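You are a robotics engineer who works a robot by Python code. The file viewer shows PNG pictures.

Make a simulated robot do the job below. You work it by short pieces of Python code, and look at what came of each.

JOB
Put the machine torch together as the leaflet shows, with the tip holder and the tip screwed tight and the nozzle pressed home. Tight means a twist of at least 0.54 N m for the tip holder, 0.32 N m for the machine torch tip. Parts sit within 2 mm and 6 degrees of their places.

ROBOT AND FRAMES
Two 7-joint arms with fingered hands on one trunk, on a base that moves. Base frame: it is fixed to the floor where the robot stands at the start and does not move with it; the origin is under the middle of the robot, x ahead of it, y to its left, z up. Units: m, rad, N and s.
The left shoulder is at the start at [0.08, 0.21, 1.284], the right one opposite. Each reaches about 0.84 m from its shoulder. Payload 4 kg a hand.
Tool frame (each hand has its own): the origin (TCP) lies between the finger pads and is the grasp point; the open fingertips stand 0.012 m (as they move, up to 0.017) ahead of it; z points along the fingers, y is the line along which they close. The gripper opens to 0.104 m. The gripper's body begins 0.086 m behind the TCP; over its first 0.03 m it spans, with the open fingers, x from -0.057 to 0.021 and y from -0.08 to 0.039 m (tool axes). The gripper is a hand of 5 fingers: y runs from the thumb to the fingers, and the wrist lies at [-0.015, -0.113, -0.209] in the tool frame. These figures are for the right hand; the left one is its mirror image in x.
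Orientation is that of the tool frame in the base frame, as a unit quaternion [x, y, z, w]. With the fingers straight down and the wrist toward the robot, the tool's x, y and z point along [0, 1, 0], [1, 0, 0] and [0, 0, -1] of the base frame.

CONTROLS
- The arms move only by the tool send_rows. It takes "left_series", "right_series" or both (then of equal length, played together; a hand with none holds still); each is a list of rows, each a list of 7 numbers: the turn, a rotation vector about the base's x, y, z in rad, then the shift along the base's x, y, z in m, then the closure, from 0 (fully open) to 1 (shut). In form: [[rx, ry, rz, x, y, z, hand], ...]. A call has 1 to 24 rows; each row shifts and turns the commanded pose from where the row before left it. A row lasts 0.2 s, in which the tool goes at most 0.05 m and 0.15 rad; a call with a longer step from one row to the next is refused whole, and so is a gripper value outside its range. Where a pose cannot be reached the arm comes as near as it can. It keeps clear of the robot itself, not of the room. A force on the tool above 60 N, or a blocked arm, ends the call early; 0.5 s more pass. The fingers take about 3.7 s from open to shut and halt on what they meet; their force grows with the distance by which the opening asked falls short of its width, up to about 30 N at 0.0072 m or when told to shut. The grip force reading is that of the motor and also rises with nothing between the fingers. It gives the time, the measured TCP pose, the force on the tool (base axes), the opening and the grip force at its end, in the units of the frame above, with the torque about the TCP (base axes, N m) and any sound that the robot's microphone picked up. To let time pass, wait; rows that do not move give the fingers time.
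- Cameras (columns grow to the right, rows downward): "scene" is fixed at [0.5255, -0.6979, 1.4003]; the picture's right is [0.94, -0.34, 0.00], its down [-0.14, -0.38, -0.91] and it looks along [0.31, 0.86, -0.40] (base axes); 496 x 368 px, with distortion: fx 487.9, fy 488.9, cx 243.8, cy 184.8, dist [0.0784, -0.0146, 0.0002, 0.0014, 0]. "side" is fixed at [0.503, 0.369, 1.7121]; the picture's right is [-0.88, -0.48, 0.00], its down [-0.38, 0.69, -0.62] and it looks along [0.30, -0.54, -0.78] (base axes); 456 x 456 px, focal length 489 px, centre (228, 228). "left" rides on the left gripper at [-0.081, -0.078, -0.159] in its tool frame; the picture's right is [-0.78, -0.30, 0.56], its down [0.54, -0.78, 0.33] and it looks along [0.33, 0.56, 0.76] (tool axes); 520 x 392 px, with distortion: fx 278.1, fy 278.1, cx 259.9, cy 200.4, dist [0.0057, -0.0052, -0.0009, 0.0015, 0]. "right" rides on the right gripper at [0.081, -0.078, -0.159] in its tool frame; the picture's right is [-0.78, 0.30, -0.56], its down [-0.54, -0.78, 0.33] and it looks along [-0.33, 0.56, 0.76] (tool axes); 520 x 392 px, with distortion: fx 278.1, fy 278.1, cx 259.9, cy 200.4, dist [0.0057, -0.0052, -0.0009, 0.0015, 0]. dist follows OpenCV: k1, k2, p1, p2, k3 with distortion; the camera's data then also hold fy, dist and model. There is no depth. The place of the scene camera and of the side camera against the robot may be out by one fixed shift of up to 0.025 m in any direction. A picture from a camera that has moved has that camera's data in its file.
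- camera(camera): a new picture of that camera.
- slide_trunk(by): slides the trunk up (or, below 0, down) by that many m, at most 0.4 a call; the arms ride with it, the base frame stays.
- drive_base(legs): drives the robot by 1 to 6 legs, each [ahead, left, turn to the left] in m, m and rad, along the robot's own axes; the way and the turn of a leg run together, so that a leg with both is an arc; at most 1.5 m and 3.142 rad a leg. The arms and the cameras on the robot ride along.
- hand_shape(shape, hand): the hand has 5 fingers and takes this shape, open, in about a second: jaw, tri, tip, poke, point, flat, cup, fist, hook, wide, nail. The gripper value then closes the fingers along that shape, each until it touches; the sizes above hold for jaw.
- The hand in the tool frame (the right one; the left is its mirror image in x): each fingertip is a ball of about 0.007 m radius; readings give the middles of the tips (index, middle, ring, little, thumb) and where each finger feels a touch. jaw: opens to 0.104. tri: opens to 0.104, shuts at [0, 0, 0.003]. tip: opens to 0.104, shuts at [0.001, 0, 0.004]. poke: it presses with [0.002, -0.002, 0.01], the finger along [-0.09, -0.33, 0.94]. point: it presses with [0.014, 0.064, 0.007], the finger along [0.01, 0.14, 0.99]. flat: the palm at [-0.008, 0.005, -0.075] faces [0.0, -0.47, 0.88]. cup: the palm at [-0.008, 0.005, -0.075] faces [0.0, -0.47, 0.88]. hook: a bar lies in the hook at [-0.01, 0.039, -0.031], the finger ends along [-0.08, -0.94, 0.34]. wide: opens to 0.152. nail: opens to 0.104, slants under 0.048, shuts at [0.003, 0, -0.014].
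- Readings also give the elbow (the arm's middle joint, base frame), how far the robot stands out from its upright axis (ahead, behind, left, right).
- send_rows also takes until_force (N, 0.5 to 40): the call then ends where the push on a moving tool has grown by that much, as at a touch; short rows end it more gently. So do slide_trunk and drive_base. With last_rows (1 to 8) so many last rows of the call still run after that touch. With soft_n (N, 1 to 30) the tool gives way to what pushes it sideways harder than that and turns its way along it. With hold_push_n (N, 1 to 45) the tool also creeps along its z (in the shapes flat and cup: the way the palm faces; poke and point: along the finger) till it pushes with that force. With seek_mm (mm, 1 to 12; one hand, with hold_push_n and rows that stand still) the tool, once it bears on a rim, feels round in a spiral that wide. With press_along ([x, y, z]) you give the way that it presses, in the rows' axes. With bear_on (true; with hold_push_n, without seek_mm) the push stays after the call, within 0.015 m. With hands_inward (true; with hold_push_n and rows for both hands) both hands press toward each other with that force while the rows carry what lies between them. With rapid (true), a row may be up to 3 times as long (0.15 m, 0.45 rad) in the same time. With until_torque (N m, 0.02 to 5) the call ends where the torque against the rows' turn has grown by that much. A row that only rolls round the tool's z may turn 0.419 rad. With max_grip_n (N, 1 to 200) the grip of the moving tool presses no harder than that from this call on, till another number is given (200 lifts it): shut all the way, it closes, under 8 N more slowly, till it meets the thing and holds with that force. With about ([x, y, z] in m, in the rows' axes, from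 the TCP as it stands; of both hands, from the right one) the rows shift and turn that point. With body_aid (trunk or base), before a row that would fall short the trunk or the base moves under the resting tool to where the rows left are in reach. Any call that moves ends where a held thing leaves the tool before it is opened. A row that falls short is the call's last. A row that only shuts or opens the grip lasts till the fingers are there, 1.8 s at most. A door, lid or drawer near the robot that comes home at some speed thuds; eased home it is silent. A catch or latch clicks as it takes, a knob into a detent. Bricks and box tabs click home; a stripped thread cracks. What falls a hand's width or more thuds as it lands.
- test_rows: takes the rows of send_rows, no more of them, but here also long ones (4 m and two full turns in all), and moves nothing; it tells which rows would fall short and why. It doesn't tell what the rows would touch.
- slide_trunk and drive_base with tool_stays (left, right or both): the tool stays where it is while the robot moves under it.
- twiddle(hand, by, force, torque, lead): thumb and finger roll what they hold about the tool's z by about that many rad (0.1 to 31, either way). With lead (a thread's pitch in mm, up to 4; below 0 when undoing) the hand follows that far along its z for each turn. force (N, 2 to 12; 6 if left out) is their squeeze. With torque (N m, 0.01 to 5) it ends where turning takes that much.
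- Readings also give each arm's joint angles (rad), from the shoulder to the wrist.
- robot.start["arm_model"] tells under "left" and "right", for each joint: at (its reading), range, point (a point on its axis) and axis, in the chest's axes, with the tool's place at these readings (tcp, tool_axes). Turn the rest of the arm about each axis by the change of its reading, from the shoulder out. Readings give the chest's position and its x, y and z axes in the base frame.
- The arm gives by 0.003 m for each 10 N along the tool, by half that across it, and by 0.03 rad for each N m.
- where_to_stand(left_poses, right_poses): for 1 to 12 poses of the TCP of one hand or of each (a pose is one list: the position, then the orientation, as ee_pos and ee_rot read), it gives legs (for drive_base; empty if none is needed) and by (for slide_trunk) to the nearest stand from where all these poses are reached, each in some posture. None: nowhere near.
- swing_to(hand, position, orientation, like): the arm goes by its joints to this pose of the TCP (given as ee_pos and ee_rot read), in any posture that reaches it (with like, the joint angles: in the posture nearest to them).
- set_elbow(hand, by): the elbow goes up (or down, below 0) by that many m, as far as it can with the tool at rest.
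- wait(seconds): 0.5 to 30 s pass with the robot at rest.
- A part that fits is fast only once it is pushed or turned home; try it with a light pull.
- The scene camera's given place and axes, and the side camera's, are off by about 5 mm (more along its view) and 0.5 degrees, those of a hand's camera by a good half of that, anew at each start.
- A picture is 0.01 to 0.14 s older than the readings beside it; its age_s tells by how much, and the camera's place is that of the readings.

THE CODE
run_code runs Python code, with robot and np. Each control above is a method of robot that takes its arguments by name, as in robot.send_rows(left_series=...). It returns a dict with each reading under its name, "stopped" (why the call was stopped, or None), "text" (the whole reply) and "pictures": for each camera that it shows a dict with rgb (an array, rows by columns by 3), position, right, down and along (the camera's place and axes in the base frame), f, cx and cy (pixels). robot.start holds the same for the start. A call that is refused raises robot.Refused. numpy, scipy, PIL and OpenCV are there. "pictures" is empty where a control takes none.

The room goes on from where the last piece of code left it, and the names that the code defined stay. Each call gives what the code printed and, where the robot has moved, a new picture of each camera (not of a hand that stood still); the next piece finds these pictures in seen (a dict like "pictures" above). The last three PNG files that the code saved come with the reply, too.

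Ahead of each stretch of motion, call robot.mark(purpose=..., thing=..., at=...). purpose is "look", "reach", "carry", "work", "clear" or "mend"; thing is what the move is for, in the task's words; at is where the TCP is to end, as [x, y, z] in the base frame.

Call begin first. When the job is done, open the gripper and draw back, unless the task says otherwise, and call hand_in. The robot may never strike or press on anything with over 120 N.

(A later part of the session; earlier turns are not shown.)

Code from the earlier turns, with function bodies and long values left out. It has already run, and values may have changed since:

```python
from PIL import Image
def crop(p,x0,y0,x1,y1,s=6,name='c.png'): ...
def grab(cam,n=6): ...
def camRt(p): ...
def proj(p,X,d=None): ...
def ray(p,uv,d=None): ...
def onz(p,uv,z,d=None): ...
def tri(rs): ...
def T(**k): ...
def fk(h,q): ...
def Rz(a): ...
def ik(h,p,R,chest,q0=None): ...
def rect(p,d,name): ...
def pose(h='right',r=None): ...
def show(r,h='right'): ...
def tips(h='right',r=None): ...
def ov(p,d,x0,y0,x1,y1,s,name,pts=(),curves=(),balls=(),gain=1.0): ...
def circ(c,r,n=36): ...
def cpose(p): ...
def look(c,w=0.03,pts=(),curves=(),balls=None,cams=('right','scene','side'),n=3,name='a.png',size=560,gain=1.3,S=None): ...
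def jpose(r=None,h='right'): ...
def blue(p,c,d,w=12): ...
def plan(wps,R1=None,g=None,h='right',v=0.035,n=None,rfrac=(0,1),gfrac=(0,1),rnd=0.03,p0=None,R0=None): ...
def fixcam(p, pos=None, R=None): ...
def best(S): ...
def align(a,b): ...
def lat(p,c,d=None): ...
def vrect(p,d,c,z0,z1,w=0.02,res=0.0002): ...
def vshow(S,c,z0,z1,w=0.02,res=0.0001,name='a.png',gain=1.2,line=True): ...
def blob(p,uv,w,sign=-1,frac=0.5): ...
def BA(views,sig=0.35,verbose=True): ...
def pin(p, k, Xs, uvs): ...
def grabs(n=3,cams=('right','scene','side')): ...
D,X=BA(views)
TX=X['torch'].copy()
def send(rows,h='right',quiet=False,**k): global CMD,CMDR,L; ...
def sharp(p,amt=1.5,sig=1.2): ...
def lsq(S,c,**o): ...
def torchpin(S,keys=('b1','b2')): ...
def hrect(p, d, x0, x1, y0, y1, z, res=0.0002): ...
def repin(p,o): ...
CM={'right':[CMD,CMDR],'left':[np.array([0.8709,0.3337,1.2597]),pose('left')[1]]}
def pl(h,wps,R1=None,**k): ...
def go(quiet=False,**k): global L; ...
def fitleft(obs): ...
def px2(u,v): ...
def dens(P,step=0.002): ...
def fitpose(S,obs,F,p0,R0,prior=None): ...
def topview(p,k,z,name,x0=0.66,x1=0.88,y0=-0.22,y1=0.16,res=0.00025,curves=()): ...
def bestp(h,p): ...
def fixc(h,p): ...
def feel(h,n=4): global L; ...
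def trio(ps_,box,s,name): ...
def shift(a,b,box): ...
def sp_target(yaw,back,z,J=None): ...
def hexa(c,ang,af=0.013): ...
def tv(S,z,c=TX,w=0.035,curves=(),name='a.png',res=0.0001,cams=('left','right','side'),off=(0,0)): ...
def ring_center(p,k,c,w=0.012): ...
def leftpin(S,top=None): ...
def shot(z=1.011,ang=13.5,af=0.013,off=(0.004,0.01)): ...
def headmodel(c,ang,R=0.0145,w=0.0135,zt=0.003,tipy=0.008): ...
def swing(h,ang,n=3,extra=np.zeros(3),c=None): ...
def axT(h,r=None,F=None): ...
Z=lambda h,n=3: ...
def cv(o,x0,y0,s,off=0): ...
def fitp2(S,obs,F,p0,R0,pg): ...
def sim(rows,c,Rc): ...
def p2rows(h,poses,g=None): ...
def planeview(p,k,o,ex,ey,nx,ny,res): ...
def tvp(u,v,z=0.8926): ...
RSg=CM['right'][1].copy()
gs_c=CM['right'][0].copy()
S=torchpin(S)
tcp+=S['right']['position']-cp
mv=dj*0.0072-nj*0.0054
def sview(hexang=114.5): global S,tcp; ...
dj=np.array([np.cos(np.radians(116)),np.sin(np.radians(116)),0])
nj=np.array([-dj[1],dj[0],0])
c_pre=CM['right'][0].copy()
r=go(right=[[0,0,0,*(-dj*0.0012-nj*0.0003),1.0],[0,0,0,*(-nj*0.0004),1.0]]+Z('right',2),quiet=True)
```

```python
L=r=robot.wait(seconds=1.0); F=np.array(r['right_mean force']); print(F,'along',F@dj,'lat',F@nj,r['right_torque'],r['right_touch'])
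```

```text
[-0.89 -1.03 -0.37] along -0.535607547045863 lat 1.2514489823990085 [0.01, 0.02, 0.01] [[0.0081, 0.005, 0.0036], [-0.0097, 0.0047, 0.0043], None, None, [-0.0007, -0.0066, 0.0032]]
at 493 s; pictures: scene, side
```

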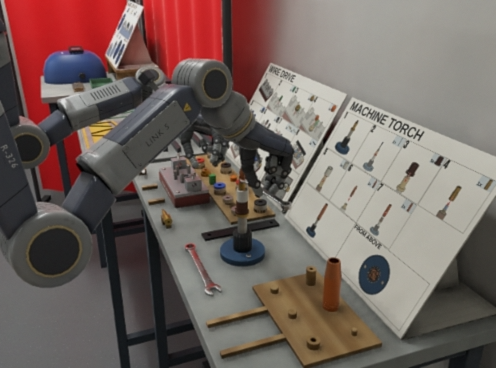

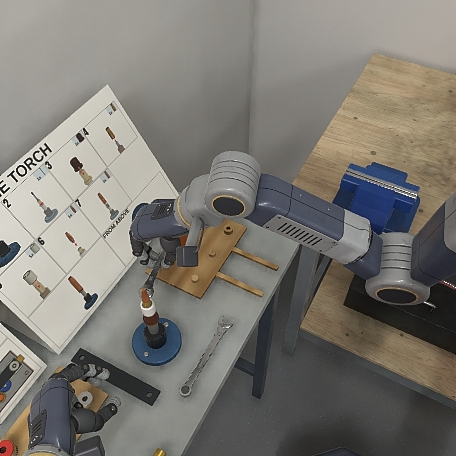

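```python
dj=np.array([np.cos(np.radians(113.5)),np.sin(np.radians(113.5)),0]); nj=np.array([-dj[1],dj[0],0])
r=go(right=swing('right',np.radians(-2.2),2)+Z('right',3),quiet=True); F=np.array(r['right_mean force']); print(F,'along',F@dj,'lat',F@nj,r['right_torque'])
c_pre=CM['right'][0].copy()
r=go(right=[[0,0,0,*(dj*0.0009),1.0]]*10,until_force=2.5)
print('went',(CM['right'][0]-c_pre)@dj)
feel('right',1); axT('right')
sview()
```

```text
[-0.6  -0.58 -0.19] along -0.29264540178822424 lat 0.7815105046077172 [-0.02, 0.03, -0.01]
t 496.5 stop: stopped in row 10 (right hand): the force on the tool changed by as much as was asked; the commanded pose now lies on the row's line, as far along as the tool got | p [0.835  0.0327 1.0462] z-axis [ 0.0405  0.0077 -0.9992] yaw 0.171 F [0.4, -2.0, -0.9] T [-0.02, -0.02, 0.02] gap 0.0073 gf 6.7
  tips [0.0082, 0.0099, 0.0038] [-0.0002, -0.0126, 0.0031] q [0.211, 0.393, -0.56, 1.747, 0.07, -1.401, 0.223] elbow [0.4852, -0.11, 1.0922]
  > right_touch: [[0.008, 0.0047, 0.0046], [-0.0077, 0.0046, 0.0041], -, -, [0.0, -0.0075, 0.0033]]
  > right joints allow a turn about the tool's z of: [3.142, -3.316]
  > stopped in row 10 (right hand): the force on the tool changed by as much as was asked; the commanded pose now lies on the row's line, as far along as the tool got
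  CMD [0.8353 0.0324 1.0464] jp [0.8315 0.0318 1.0477]
went 0.009000000000001411
F,T [-0.23 -1.85 -0.21 -0.02  0.01  0.03] gap 0.0073 gf 7.1
touch [[0.0078, 0.0046, 0.0048], [-0.0078, 0.0058, 0.004], [0.0003, -0.0067, 0.0032]] [1 1 0 0 1]
tips  [[0.0082, 0.0099, 0.0038], [-0.0073, 0.0094, 0.0033], [-0.0002, -0.0126, 0.0031]]
  twist on part -0.010 (force -0.040 + hand 0.03), radial 1.74, Fz -0.21
right read [0.835  0.0327 1.0462] cam [0.8331 0.0328 1.0466] joints [0.834  0.0313 1.0458]
pin shift [ 0.0005 -0.0017 -0.0001]
top expected at 269.0 224.0
left lateral [-0.8913 -0.4535] centre px 417
scene lateral [ 0.9411 -0.3382] centre px 1251
at 497 s; pictures: scene, right, side, a.png, b.png
```

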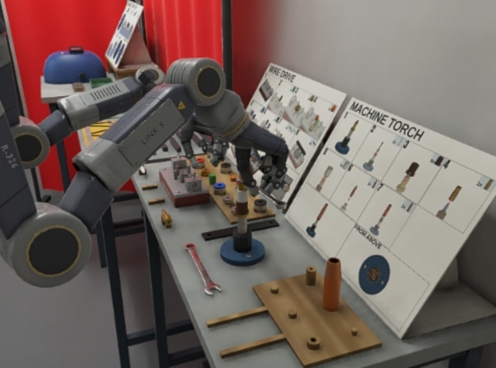

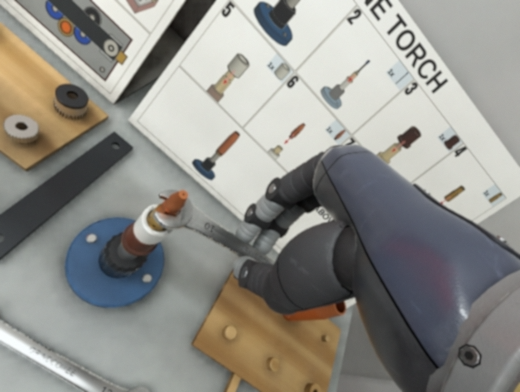

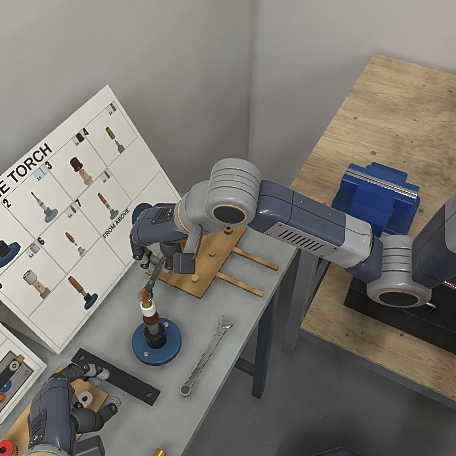

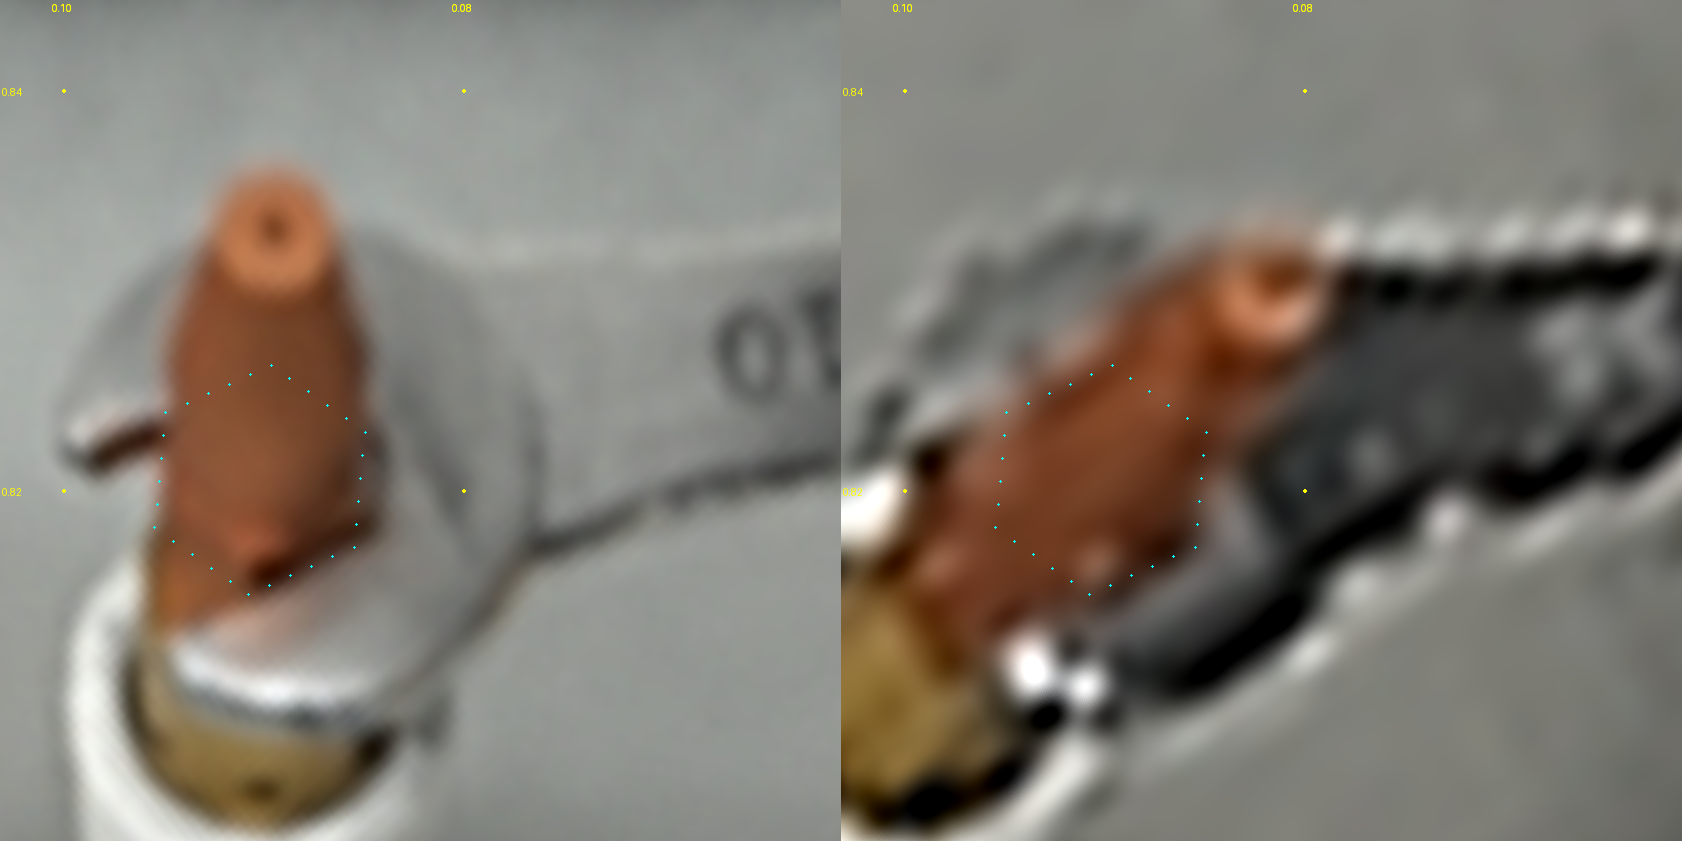

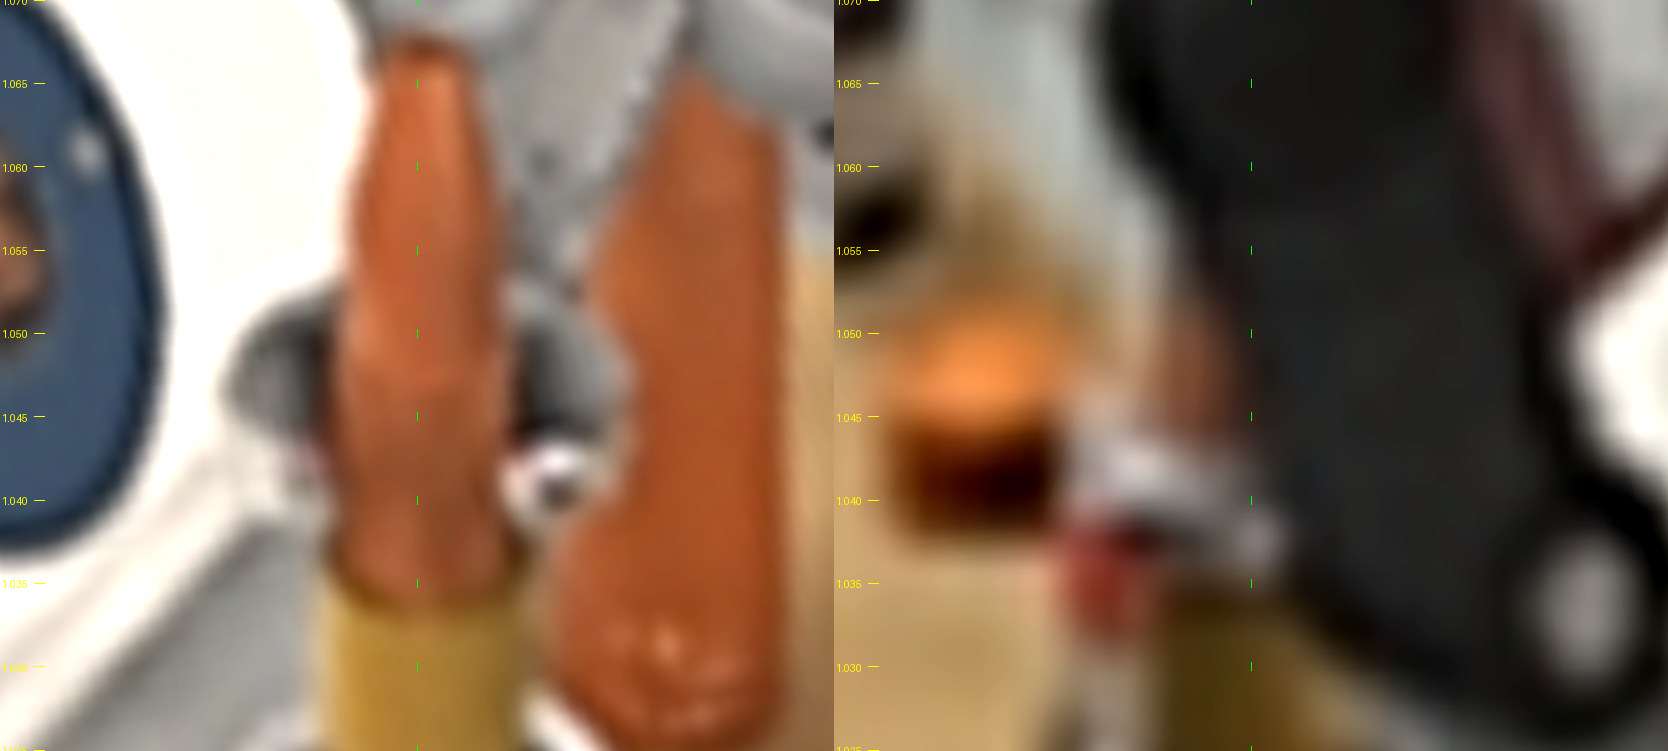

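```python
TC=np.array([0.8210,0.0912,0]); tot=0; tw=0
robot.mark(purpose='work',thing='machine torch tip',at=[0.815,0.031,1.046])
for i in range(6):
    st=8 if i==0 else float(np.clip((0.40-tw)/0.05,1.5,6))
    r=go(right=swing('right',np.radians(-st),max(2,int(st/2)),c=TC)+Z('right',3),quiet=True); tot+=st
    print('swung',tot,r['stopped'],'gap',r['right_finger_gap'],'gf',r['right_finger_force'],'touch',r.get('right_touch'),[l for l in r['text'].split('\n') if 'sound' in l or 'hear' in l]); tw=axT('right')
    if tw>0.33 or r['stopped'] or not all(r['right_touch'][j] for j in (1,4)): break
feel('right',2); axT('right')
sview()
```

```text
swung 8 None gap 0.0078 gf 7.1 touch [[0.0088, 0.0052, 0.0035], [-0.0084, 0.0051, 0.0038], None, None, [-0.0002, -0.0061, 0.003]] []
  twist on part 0.069 (force 0.039 + hand 0.03), radial 0.63, Fz -0.33
swung 14.0 None gap 0.0078 gf 7.2 touch [[0.0078, 0.0064, 0.0044], [-0.0078, 0.0058, 0.004], None, None, [-0.0004, -0.0067, 0.0029]] []
  twist on part 0.142 (force 0.162 + hand -0.02), radial -0.40, Fz -0.25
swung 19.158650065459035 None gap 0.0084 gf 6.4 touch [[0.0075, 0.0059, 0.0043], [-0.0085, 0.0067, 0.0035], None, None, [0.0005, -0.0046, 0.0027]] []
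  twist on part 0.286 (force 0.226 + hand 0.06), radial 0.03, Fz -0.39
swung 21.433743816548446 None gap 0.0079 gf 6.6 touch [[0.0083, 0.0057, 0.0043], [-0.0095, 0.0073, 0.0043], None, None, [0.0011, -0.0053, 0.0028]] []
  twist on part 0.319 (force 0.279 + hand 0.04), radial -0.03, Fz -0.54
swung 23.04670474479757 None gap 0.0075 gf 6.5 touch [[0.0082, 0.0064, 0.0042], [-0.0089, 0.0079, 0.004], None, None, [0.0006, -0.0049, 0.0023]] []
  twist on part 0.366 (force 0.296 + hand 0.07), radial -0.41, Fz -0.66
F,T [ 5.165 -0.755 -0.47  -0.025 -0.005  0.06 ] gap 0.0077 gf 7.2
touch [[0.0079, 0.006, 0.0043], [-0.0087, 0.0075, 0.0043], [0.0007, -0.0044, 0.0032]] [2 2 0 0 2]
tips  [[0.0082, 0.0108, 0.0037], [-0.0087, 0.0123, 0.0038], [-0.0001, -0.0113, 0.0032]]
  twist on part 0.391 (force 0.311 + hand 0.08), radial 0.05, Fz -0.27
right read [0.8116 0.0311 1.046 ] cam [0.8111 0.0313 1.0462] joints [0.8111 0.03   1.0467]
pin shift [ 0.0009 -0.002   0.0006]
top expected at 367.0 248.0
left lateral [-0.8941 -0.4479] centre px 417
scene lateral [ 0.9411 -0.3382] centre px 1251
at 504 s; pictures: scene, right, side, a.png, b.png
```

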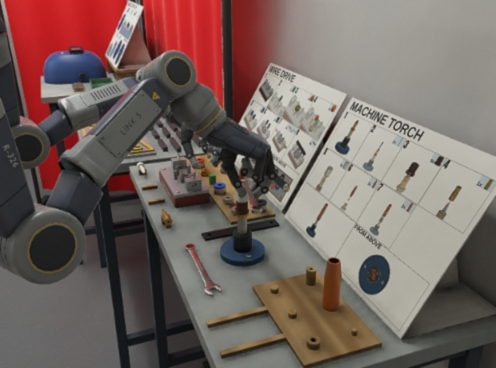

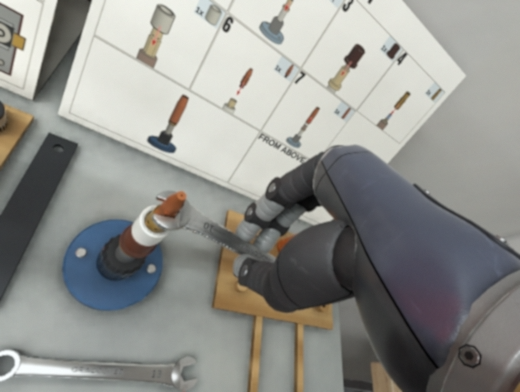

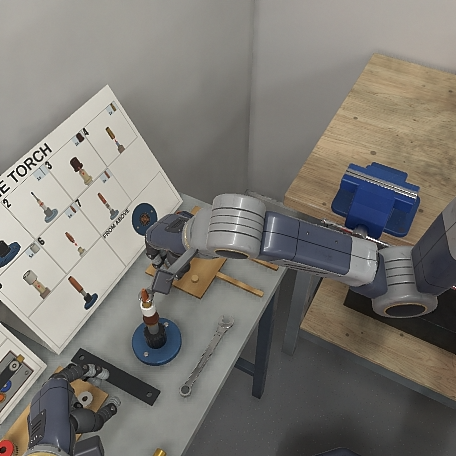

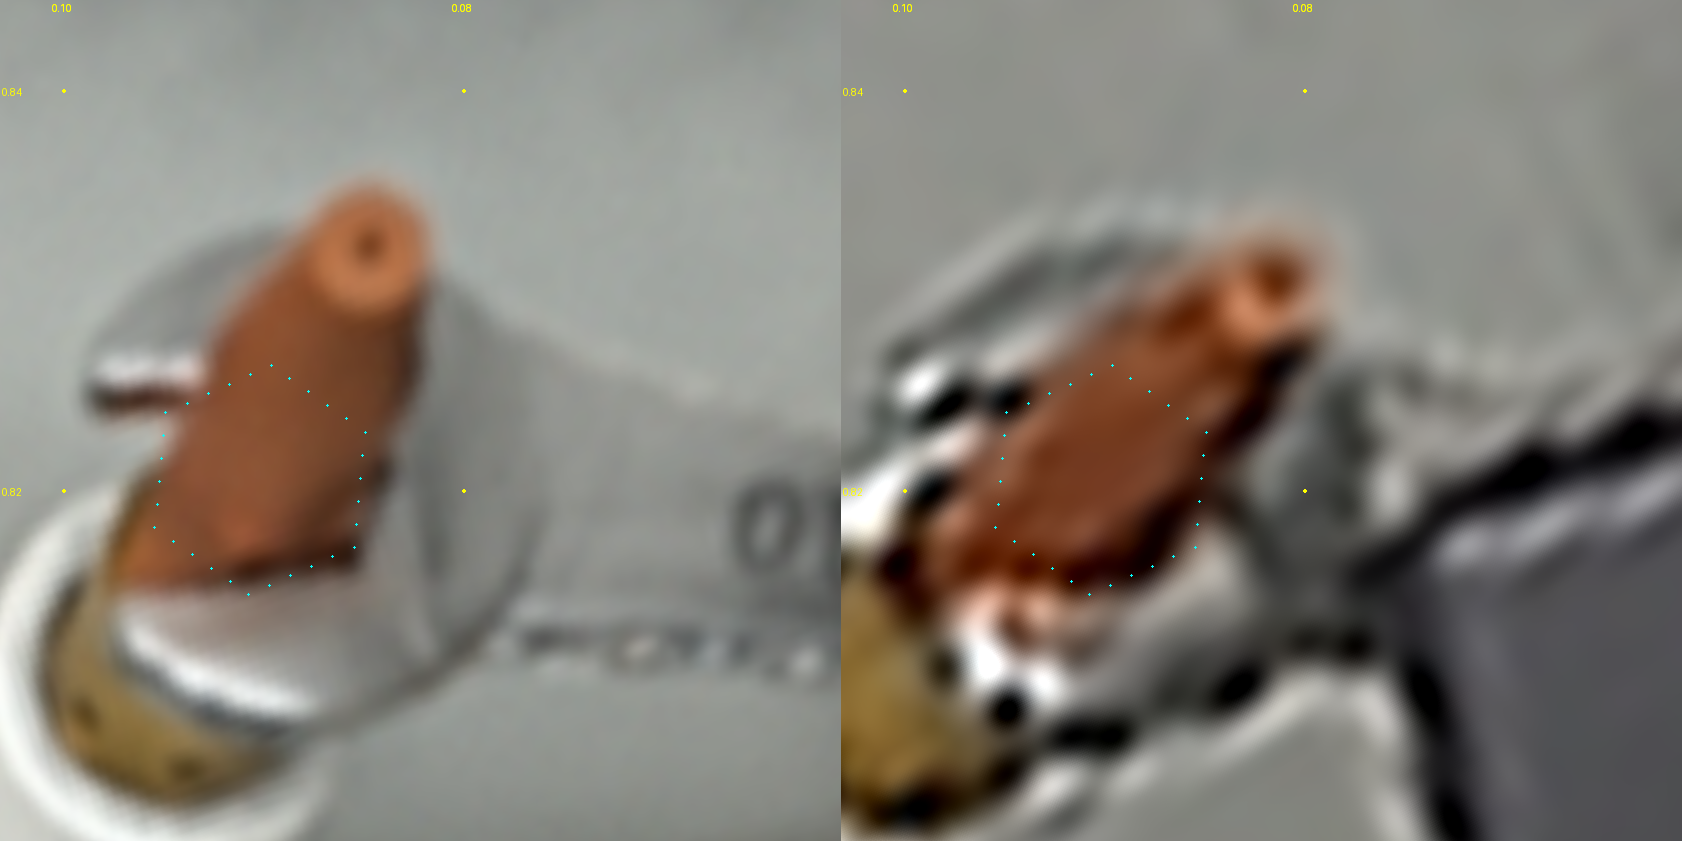

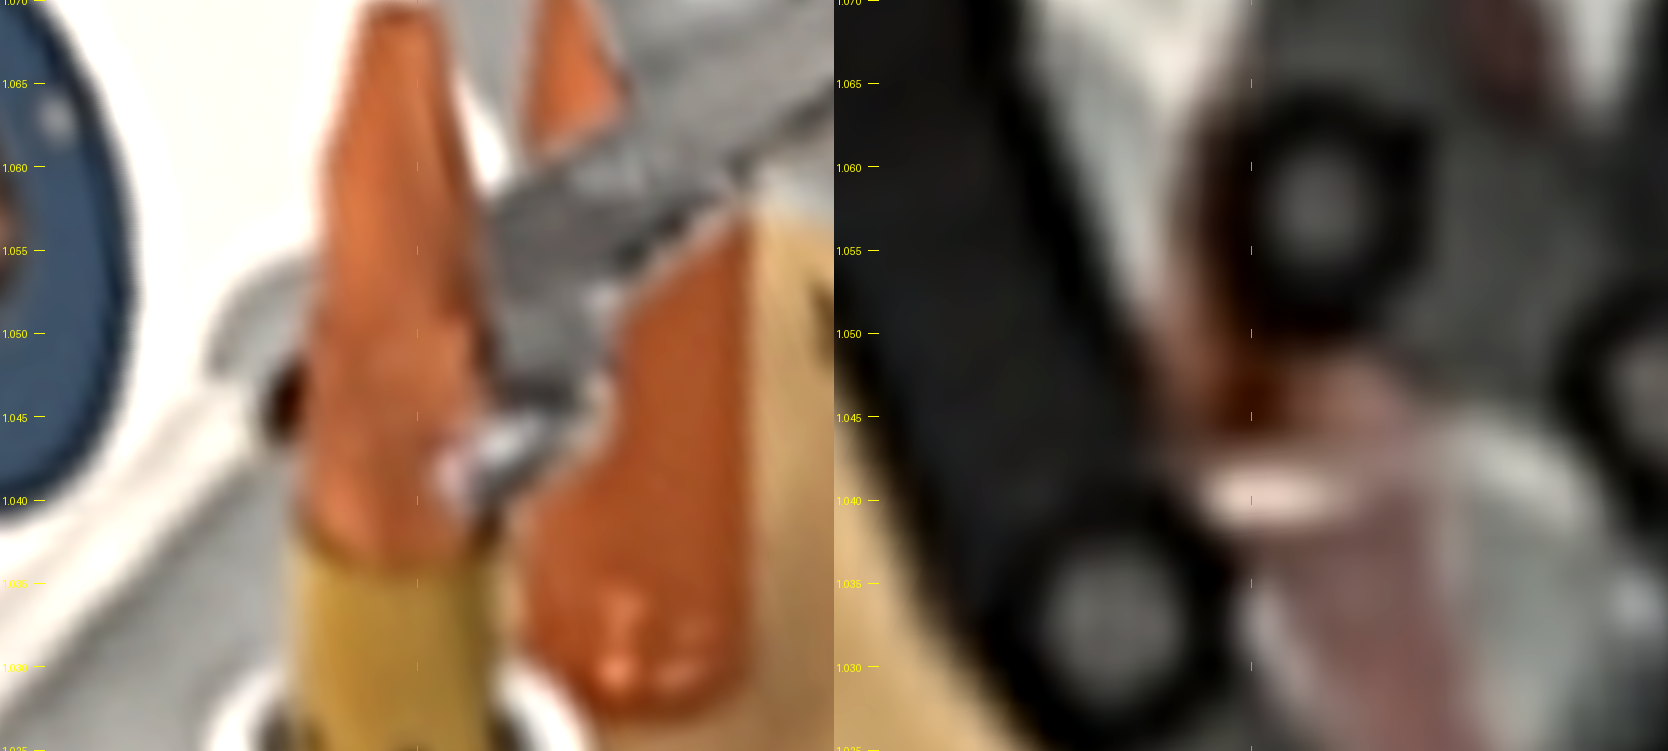

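```python
r=go(right=swing('right',np.radians(-2.0),2,c=TC)+Z('right',3),quiet=True); tot+=2
print(r['stopped'],[l for l in r['text'].split('\n') if l.split(':')[0] not in robot.start]); axT('right')
feel('right',2); axT('right')
```

```text
None ['left_mean force: [-0.4, 0.1, -0.13]', 'right_mean force: [5.71, -0.31, -0.19]', 'right_touch: [[0.0076, 0.0063, 0.0037], [-0.0093, 0.0064, 0.0047], -, -, [0.0004, -0.0052, 0.0027]]', "right joints allow a turn about the tool's z of: [2.793, -4.014]"]
  twist on part 0.363 (force 0.343 + hand 0.02), radial -0.81, Fz -0.19
F,T [ 5.685 -0.455 -0.19   0.    -0.03   0.055] gap 0.0077 gf 6.8
touch [[0.0082, 0.006, 0.0038], [-0.0091, 0.0068, 0.0042], [0.0002, -0.0057, 0.0034]] [2 2 0 0 2]
tips  [[0.0082, 0.0108, 0.0037], [-0.0087, 0.0123, 0.0038], [-0.0001, -0.0113, 0.0032]]
  twist on part 0.372 (force 0.342 + hand 0.03), radial -0.71, Fz -0.29
at 506 s; pictures: scene, side
```

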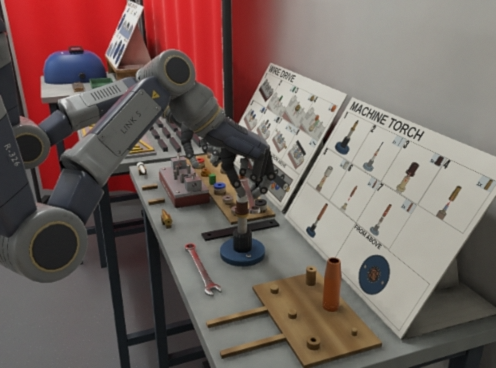

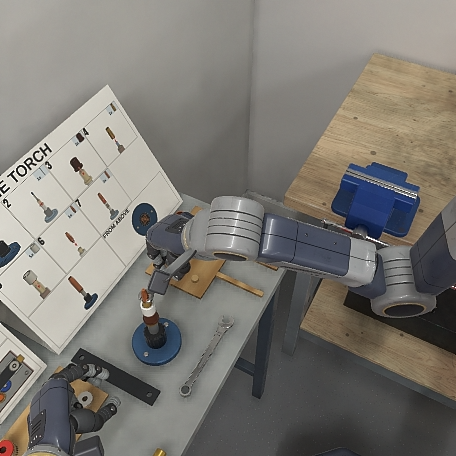

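```python
r=go(right=swing('right',np.radians(-1.7),2,c=TC)+Z('right',3),quiet=True); tot+=1.7
print(r['stopped'],[l for l in r['text'].split('\n') if l.split(':')[0] not in robot.start]); axT('right')
feel('right',2); axT('right')
robot.mark(purpose='clear',thing='10 mm spanner',at=[0.815,0.012,1.046])
r=go(right=swing('right',np.radians(5.5),3,c=TC)+Z('right',3)); axT('right')
sview(96)
```

```text
None ['left_mean force: [0.36, -0.09, 0.27]', 'right_mean force: [5.82, -0.55, 0.04]', 'right_touch: [[0.0083, 0.0054, 0.0038], [-0.0082, 0.007, 0.003], -, -, [-0.0004, -0.0055, 0.0035]]', "right joints allow a turn about the tool's z of: [2.793, -4.014]"]
  twist on part 0.416 (force 0.346 + hand 0.07), radial -0.63, Fz 0.04
F,T [ 5.995 -0.445  0.22  -0.03  -0.01   0.075] gap 0.0077 gf 7.0
touch [[0.0084, 0.006, 0.0046], [-0.0088, 0.007, 0.0038], [0.0001, -0.0054, 0.0032]] [2 2 0 0 2]
tips  [[0.0082, 0.0108, 0.0037], [-0.0087, 0.0123, 0.0038], [-0.0001, -0.0113, 0.0032]]
  twist on part 0.425 (force 0.355 + hand 0.07), radial -0.76, Fz -0.03
t 509.6 stop: None | p [0.8129 0.0303 1.0466] z-axis [ 0.0401 -0.0111 -0.9991] yaw -0.197 F [0.5, 0.1, -1.3] T [-0.02, -0.01, 0.0] gap 0.0071 gf 7.0
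  tips [0.0074, 0.0095, 0.0044] [-0.0004, -0.0121, 0.0029] q [0.082, 0.353, -0.572, 1.798, -0.243, -1.553, 0.648] elbow [0.4732, -0.1005, 1.0847]
  > left_mean force: [-0.16, 0.14, -0.14]
  > right_mean force: [0.4, -0.02, -0.33]
  > right_touch: [[0.0076, 0.0047, 0.0045], [-0.0086, 0.0047, 0.0041], -, -, [-0.0004, -0.0068, 0.0027]]
  > right joints allow a turn about the tool's z of: [0.873, -3.84]
  CMD [0.813  0.0313 1.0464] jp [0.8098 0.0301 1.0496]
  twist on part 0.024 (force 0.024 + hand 0.00), radial -0.03, Fz -0.33
right read [0.8129 0.0303 1.0466] cam [0.8118 0.0299 1.0467] joints [0.8125 0.0291 1.0478]
pin shift [-0.0011 -0.0009  0.0002]
top expected at 360.0 244.0
left lateral [-0.8935 -0.4491] centre px 417
scene lateral [ 0.9411 -0.3382] centre px 1251
at 510 s; pictures: scene, right, side, a.png, b.png
```

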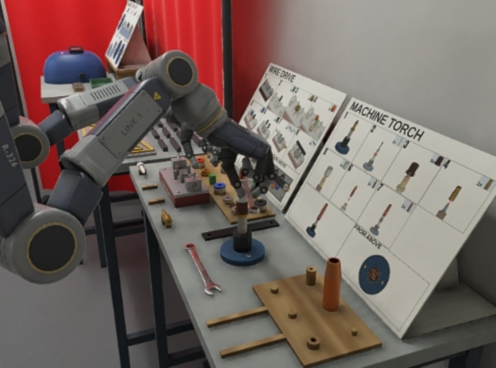

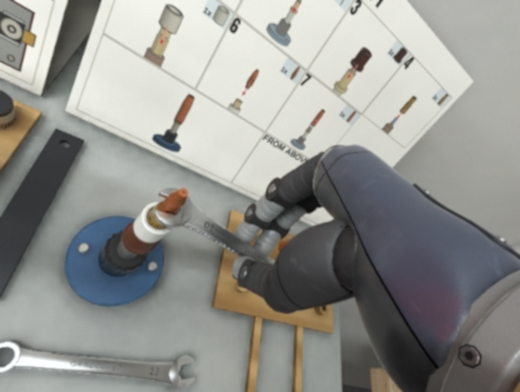

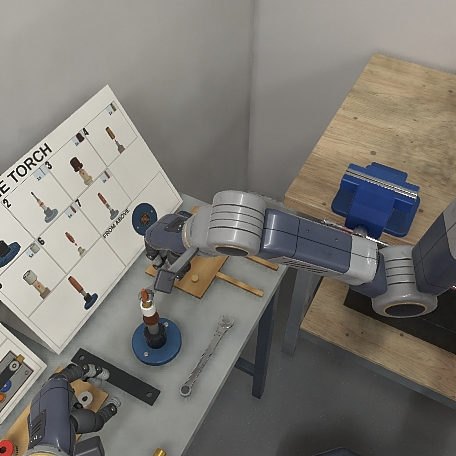

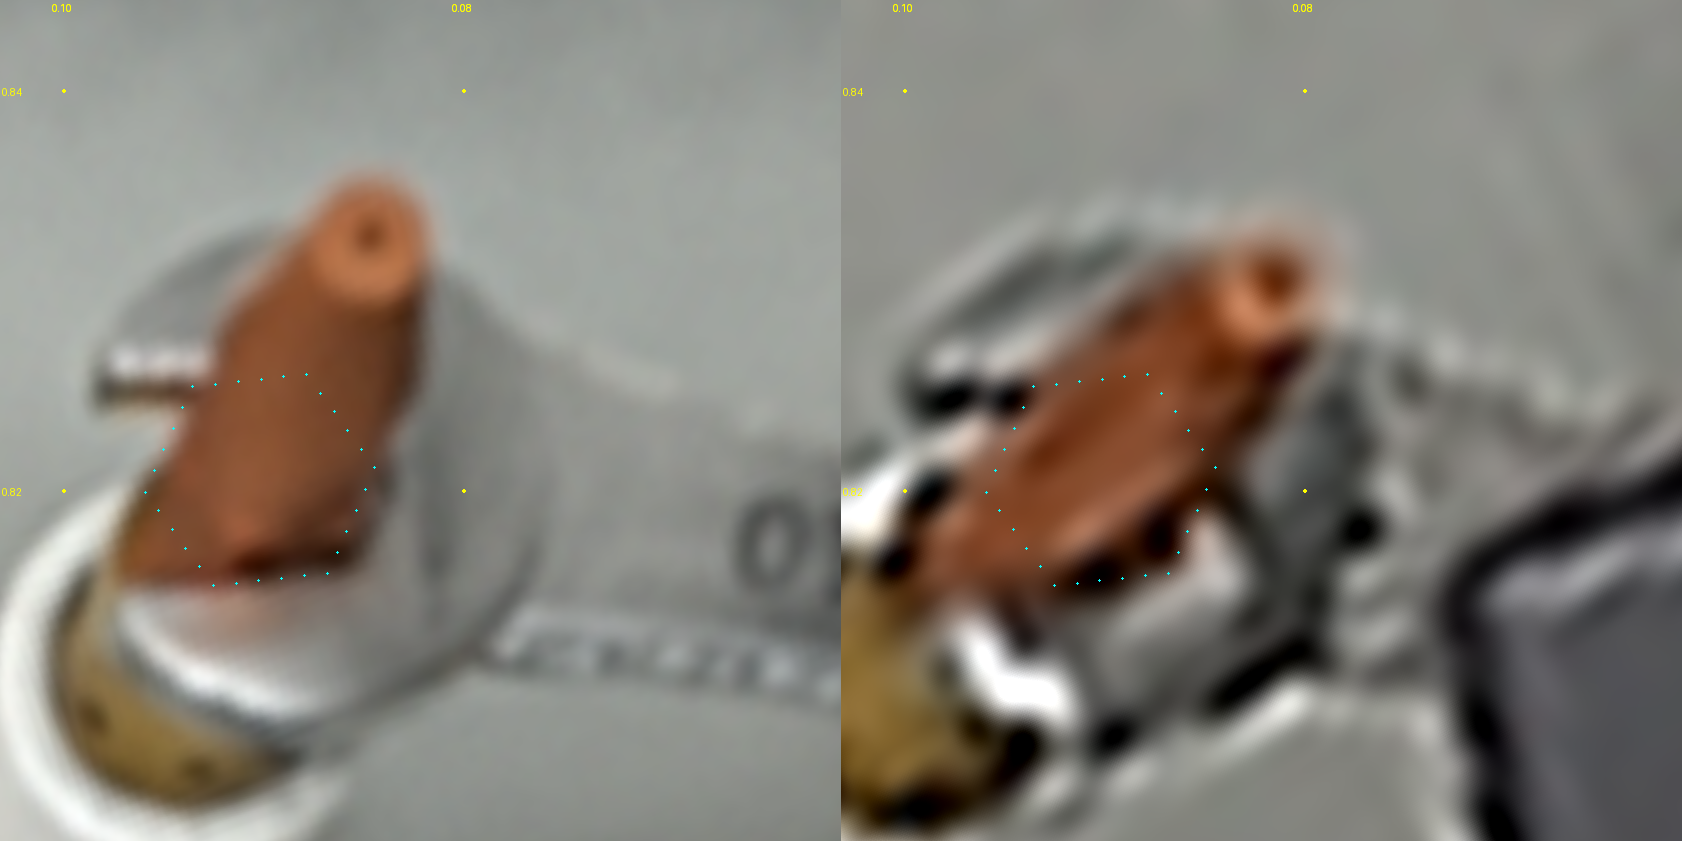

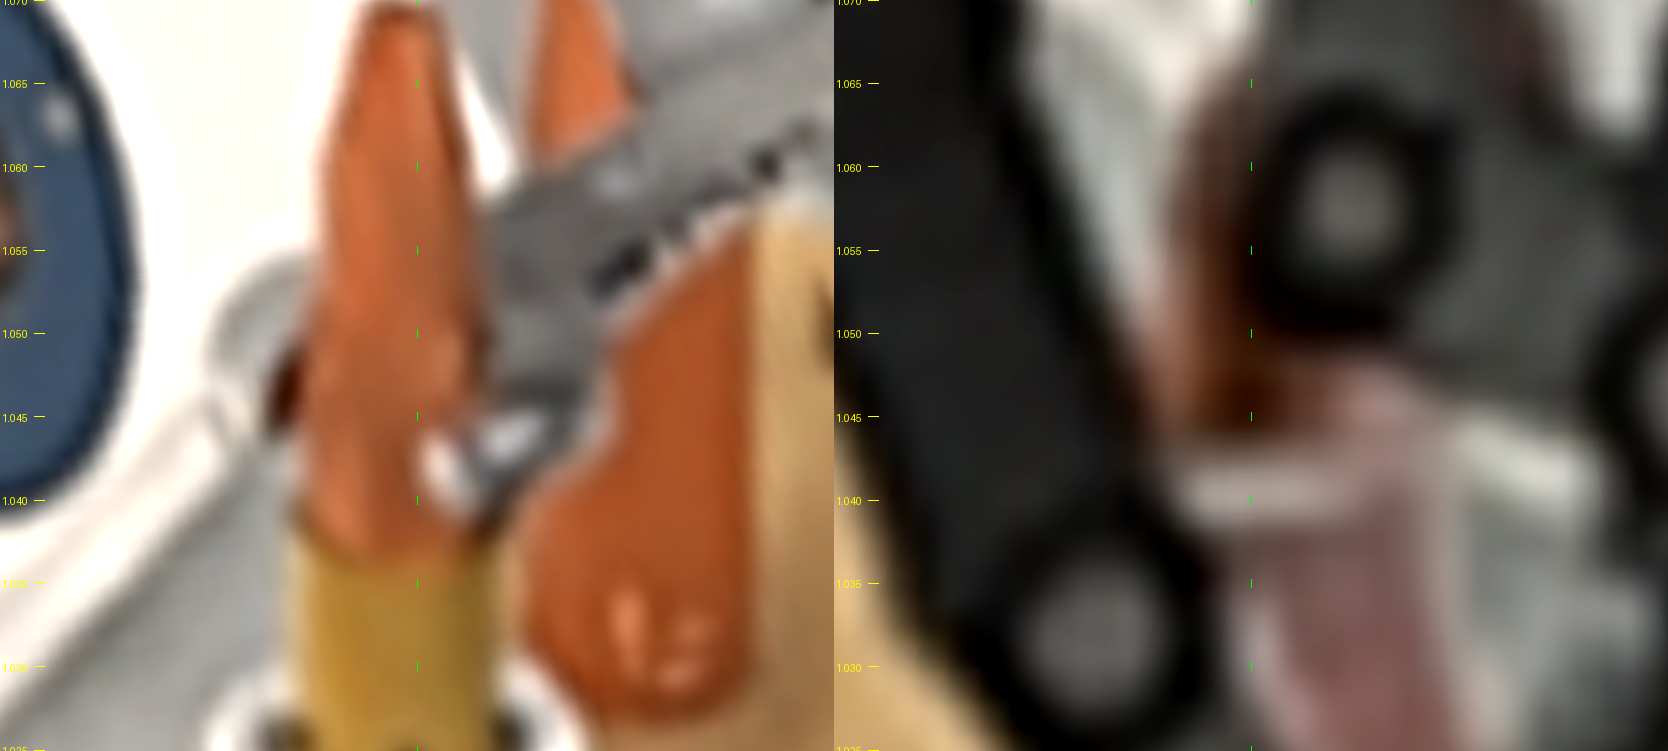

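```python
q0=S['right']
dj=np.array([np.cos(np.radians(93)),np.sin(np.radians(93)),0])
rows=swing('right',np.radians(0.6),1,extra=-dj*0.0007,c=TC)+[[0,0,0,*(-dj*s),1.0] for s in (0.0015,0.0025,0.003,0.003,0.004,0.004)]
r=go(right=rows,until_force=5)
q=grab('right',3)
Image.fromarray(np.hstack([q0['rgb'][170:290,140:300],q['rgb'][170:290,140:300]])).resize((1920,720),Image.BICUBIC).save('c.png')
```

```text
t 511.4 stop: None | p [0.8128 0.0108 1.0464] z-axis [ 0.0389 -0.0094 -0.9992] yaw -0.190 F [0.5, 0.3, -1.1] T [0.01, 0.02, 0.05] gap 0.0082 gf 7.5
  tips [0.0074, 0.0095, 0.0044] [-0.0001, -0.0128, 0.0035] q [0.127, 0.333, -0.552, 1.819, -0.216, -1.534, 0.579] elbow [0.4693, -0.101, 1.0871]
  > right_touch: [[0.0085, 0.0049, 0.0048], [-0.0081, 0.004, 0.0029], -, -, [0.0002, -0.0068, 0.0024]]
  > right joints allow a turn about the tool's z of: [2.967, -3.84]
  CMD [0.8146 0.0125 1.0464] jp [0.8103 0.013  1.0496]
at 511 s; pictures: scene, right, side, c.png
```

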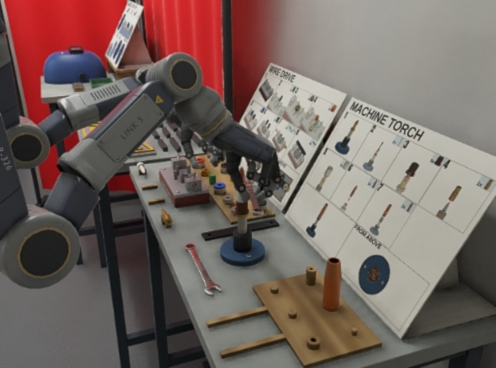

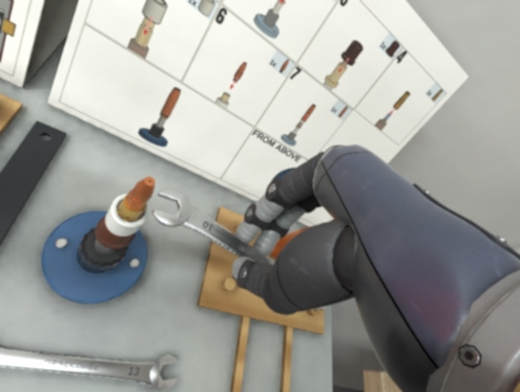

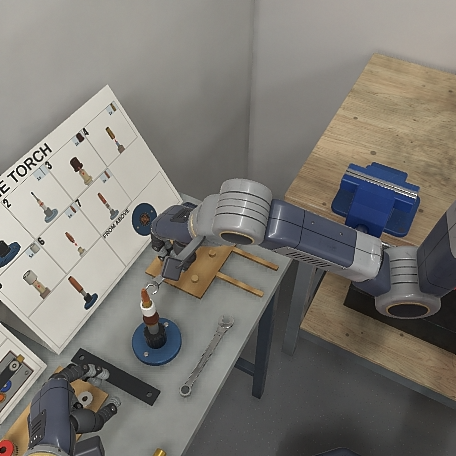

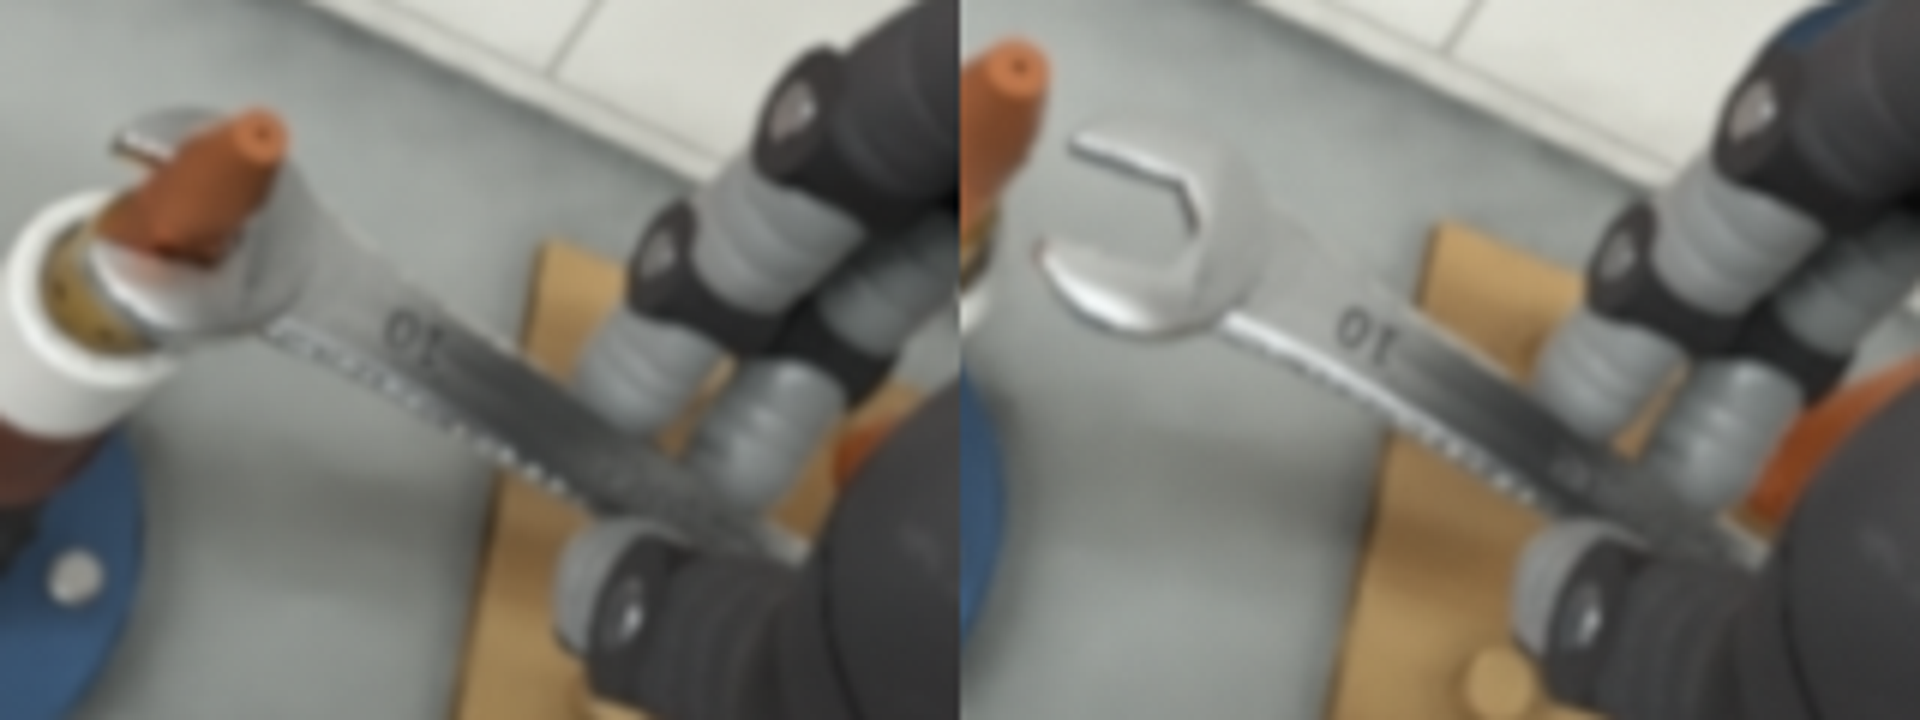

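```python
tg=gs_c+[0.0003,-0.0003,0]
robot.mark(purpose='carry',thing='10 mm spanner',at=list(tg))
rows=pl('right',[[0.81,-0.02,1.04],[0.735,-0.12,0.96],tg+[0,0,0.008]],RSg,n=14,rfrac=(0.1,0.8),rnd=0.04)
r=go(right=rows,quiet=True); print(r['stopped'],r['right_touch'],r['right_ft_force'])
assert not r['stopped']
r=go(right=[[0,0,0,0,0,-0.0015,1.0]]*6,until_force=2)
S=grabs(3,('right','scene','side'))
look(tg,w=0.085,cams=('right','scene','side'),S=S,balls=[],size=640,gain=1.3,name='b.png')
```

```text
None [[0.0094, 0.0052, 0.0043], [-0.0085, 0.0045, 0.0023], None, None, [-0.0006, -0.0065, 0.0032]] [-0.3, 0.4, 0.2]
t 516.4 stop: stopped in row 6 (right hand): the force on the tool changed by as much as was asked; the commanded pose now lies on the row's line, as far along as the tool got | p [ 0.7305 -0.1245  0.894 ] z-axis [ 0.0452 -0.0027 -0.999 ] yaw 0.006 F [0.2, 0.0, 0.3] T [-0.01, 0.03, 0.0] gap 0.0074 gf 7.0
  tips [0.0074, 0.0095, 0.0044] [-0.0009, -0.0121, 0.0036] q [0.511, -0.195, -0.201, 1.742, 0.222, -0.899, -0.419] elbow [0.322, -0.0464, 1.082]
  > right_touch: [[0.0076, 0.0046, 0.0043], [-0.0098, 0.0049, 0.0039], -, -, [-0.0015, -0.0059, 0.0031]]
  > right joints allow a turn about the tool's z of: [2.269, -3.491]
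  > stopped in row 6 (right hand): the force on the tool changed by as much as was asked; the commanded pose now lies on the row's line, as far along as the tool got
  CMD [ 0.7314 -0.1246  0.8941] jp [ 0.7287 -0.1238  0.8943]
right x0,y0,s 129 127 2 offset 0
scene x0,y0,s 181 274 5 offset 640
side x0,y0,s 212 230 7 offset 1280
at 516 s; pictures: scene, right, side, b.png
```

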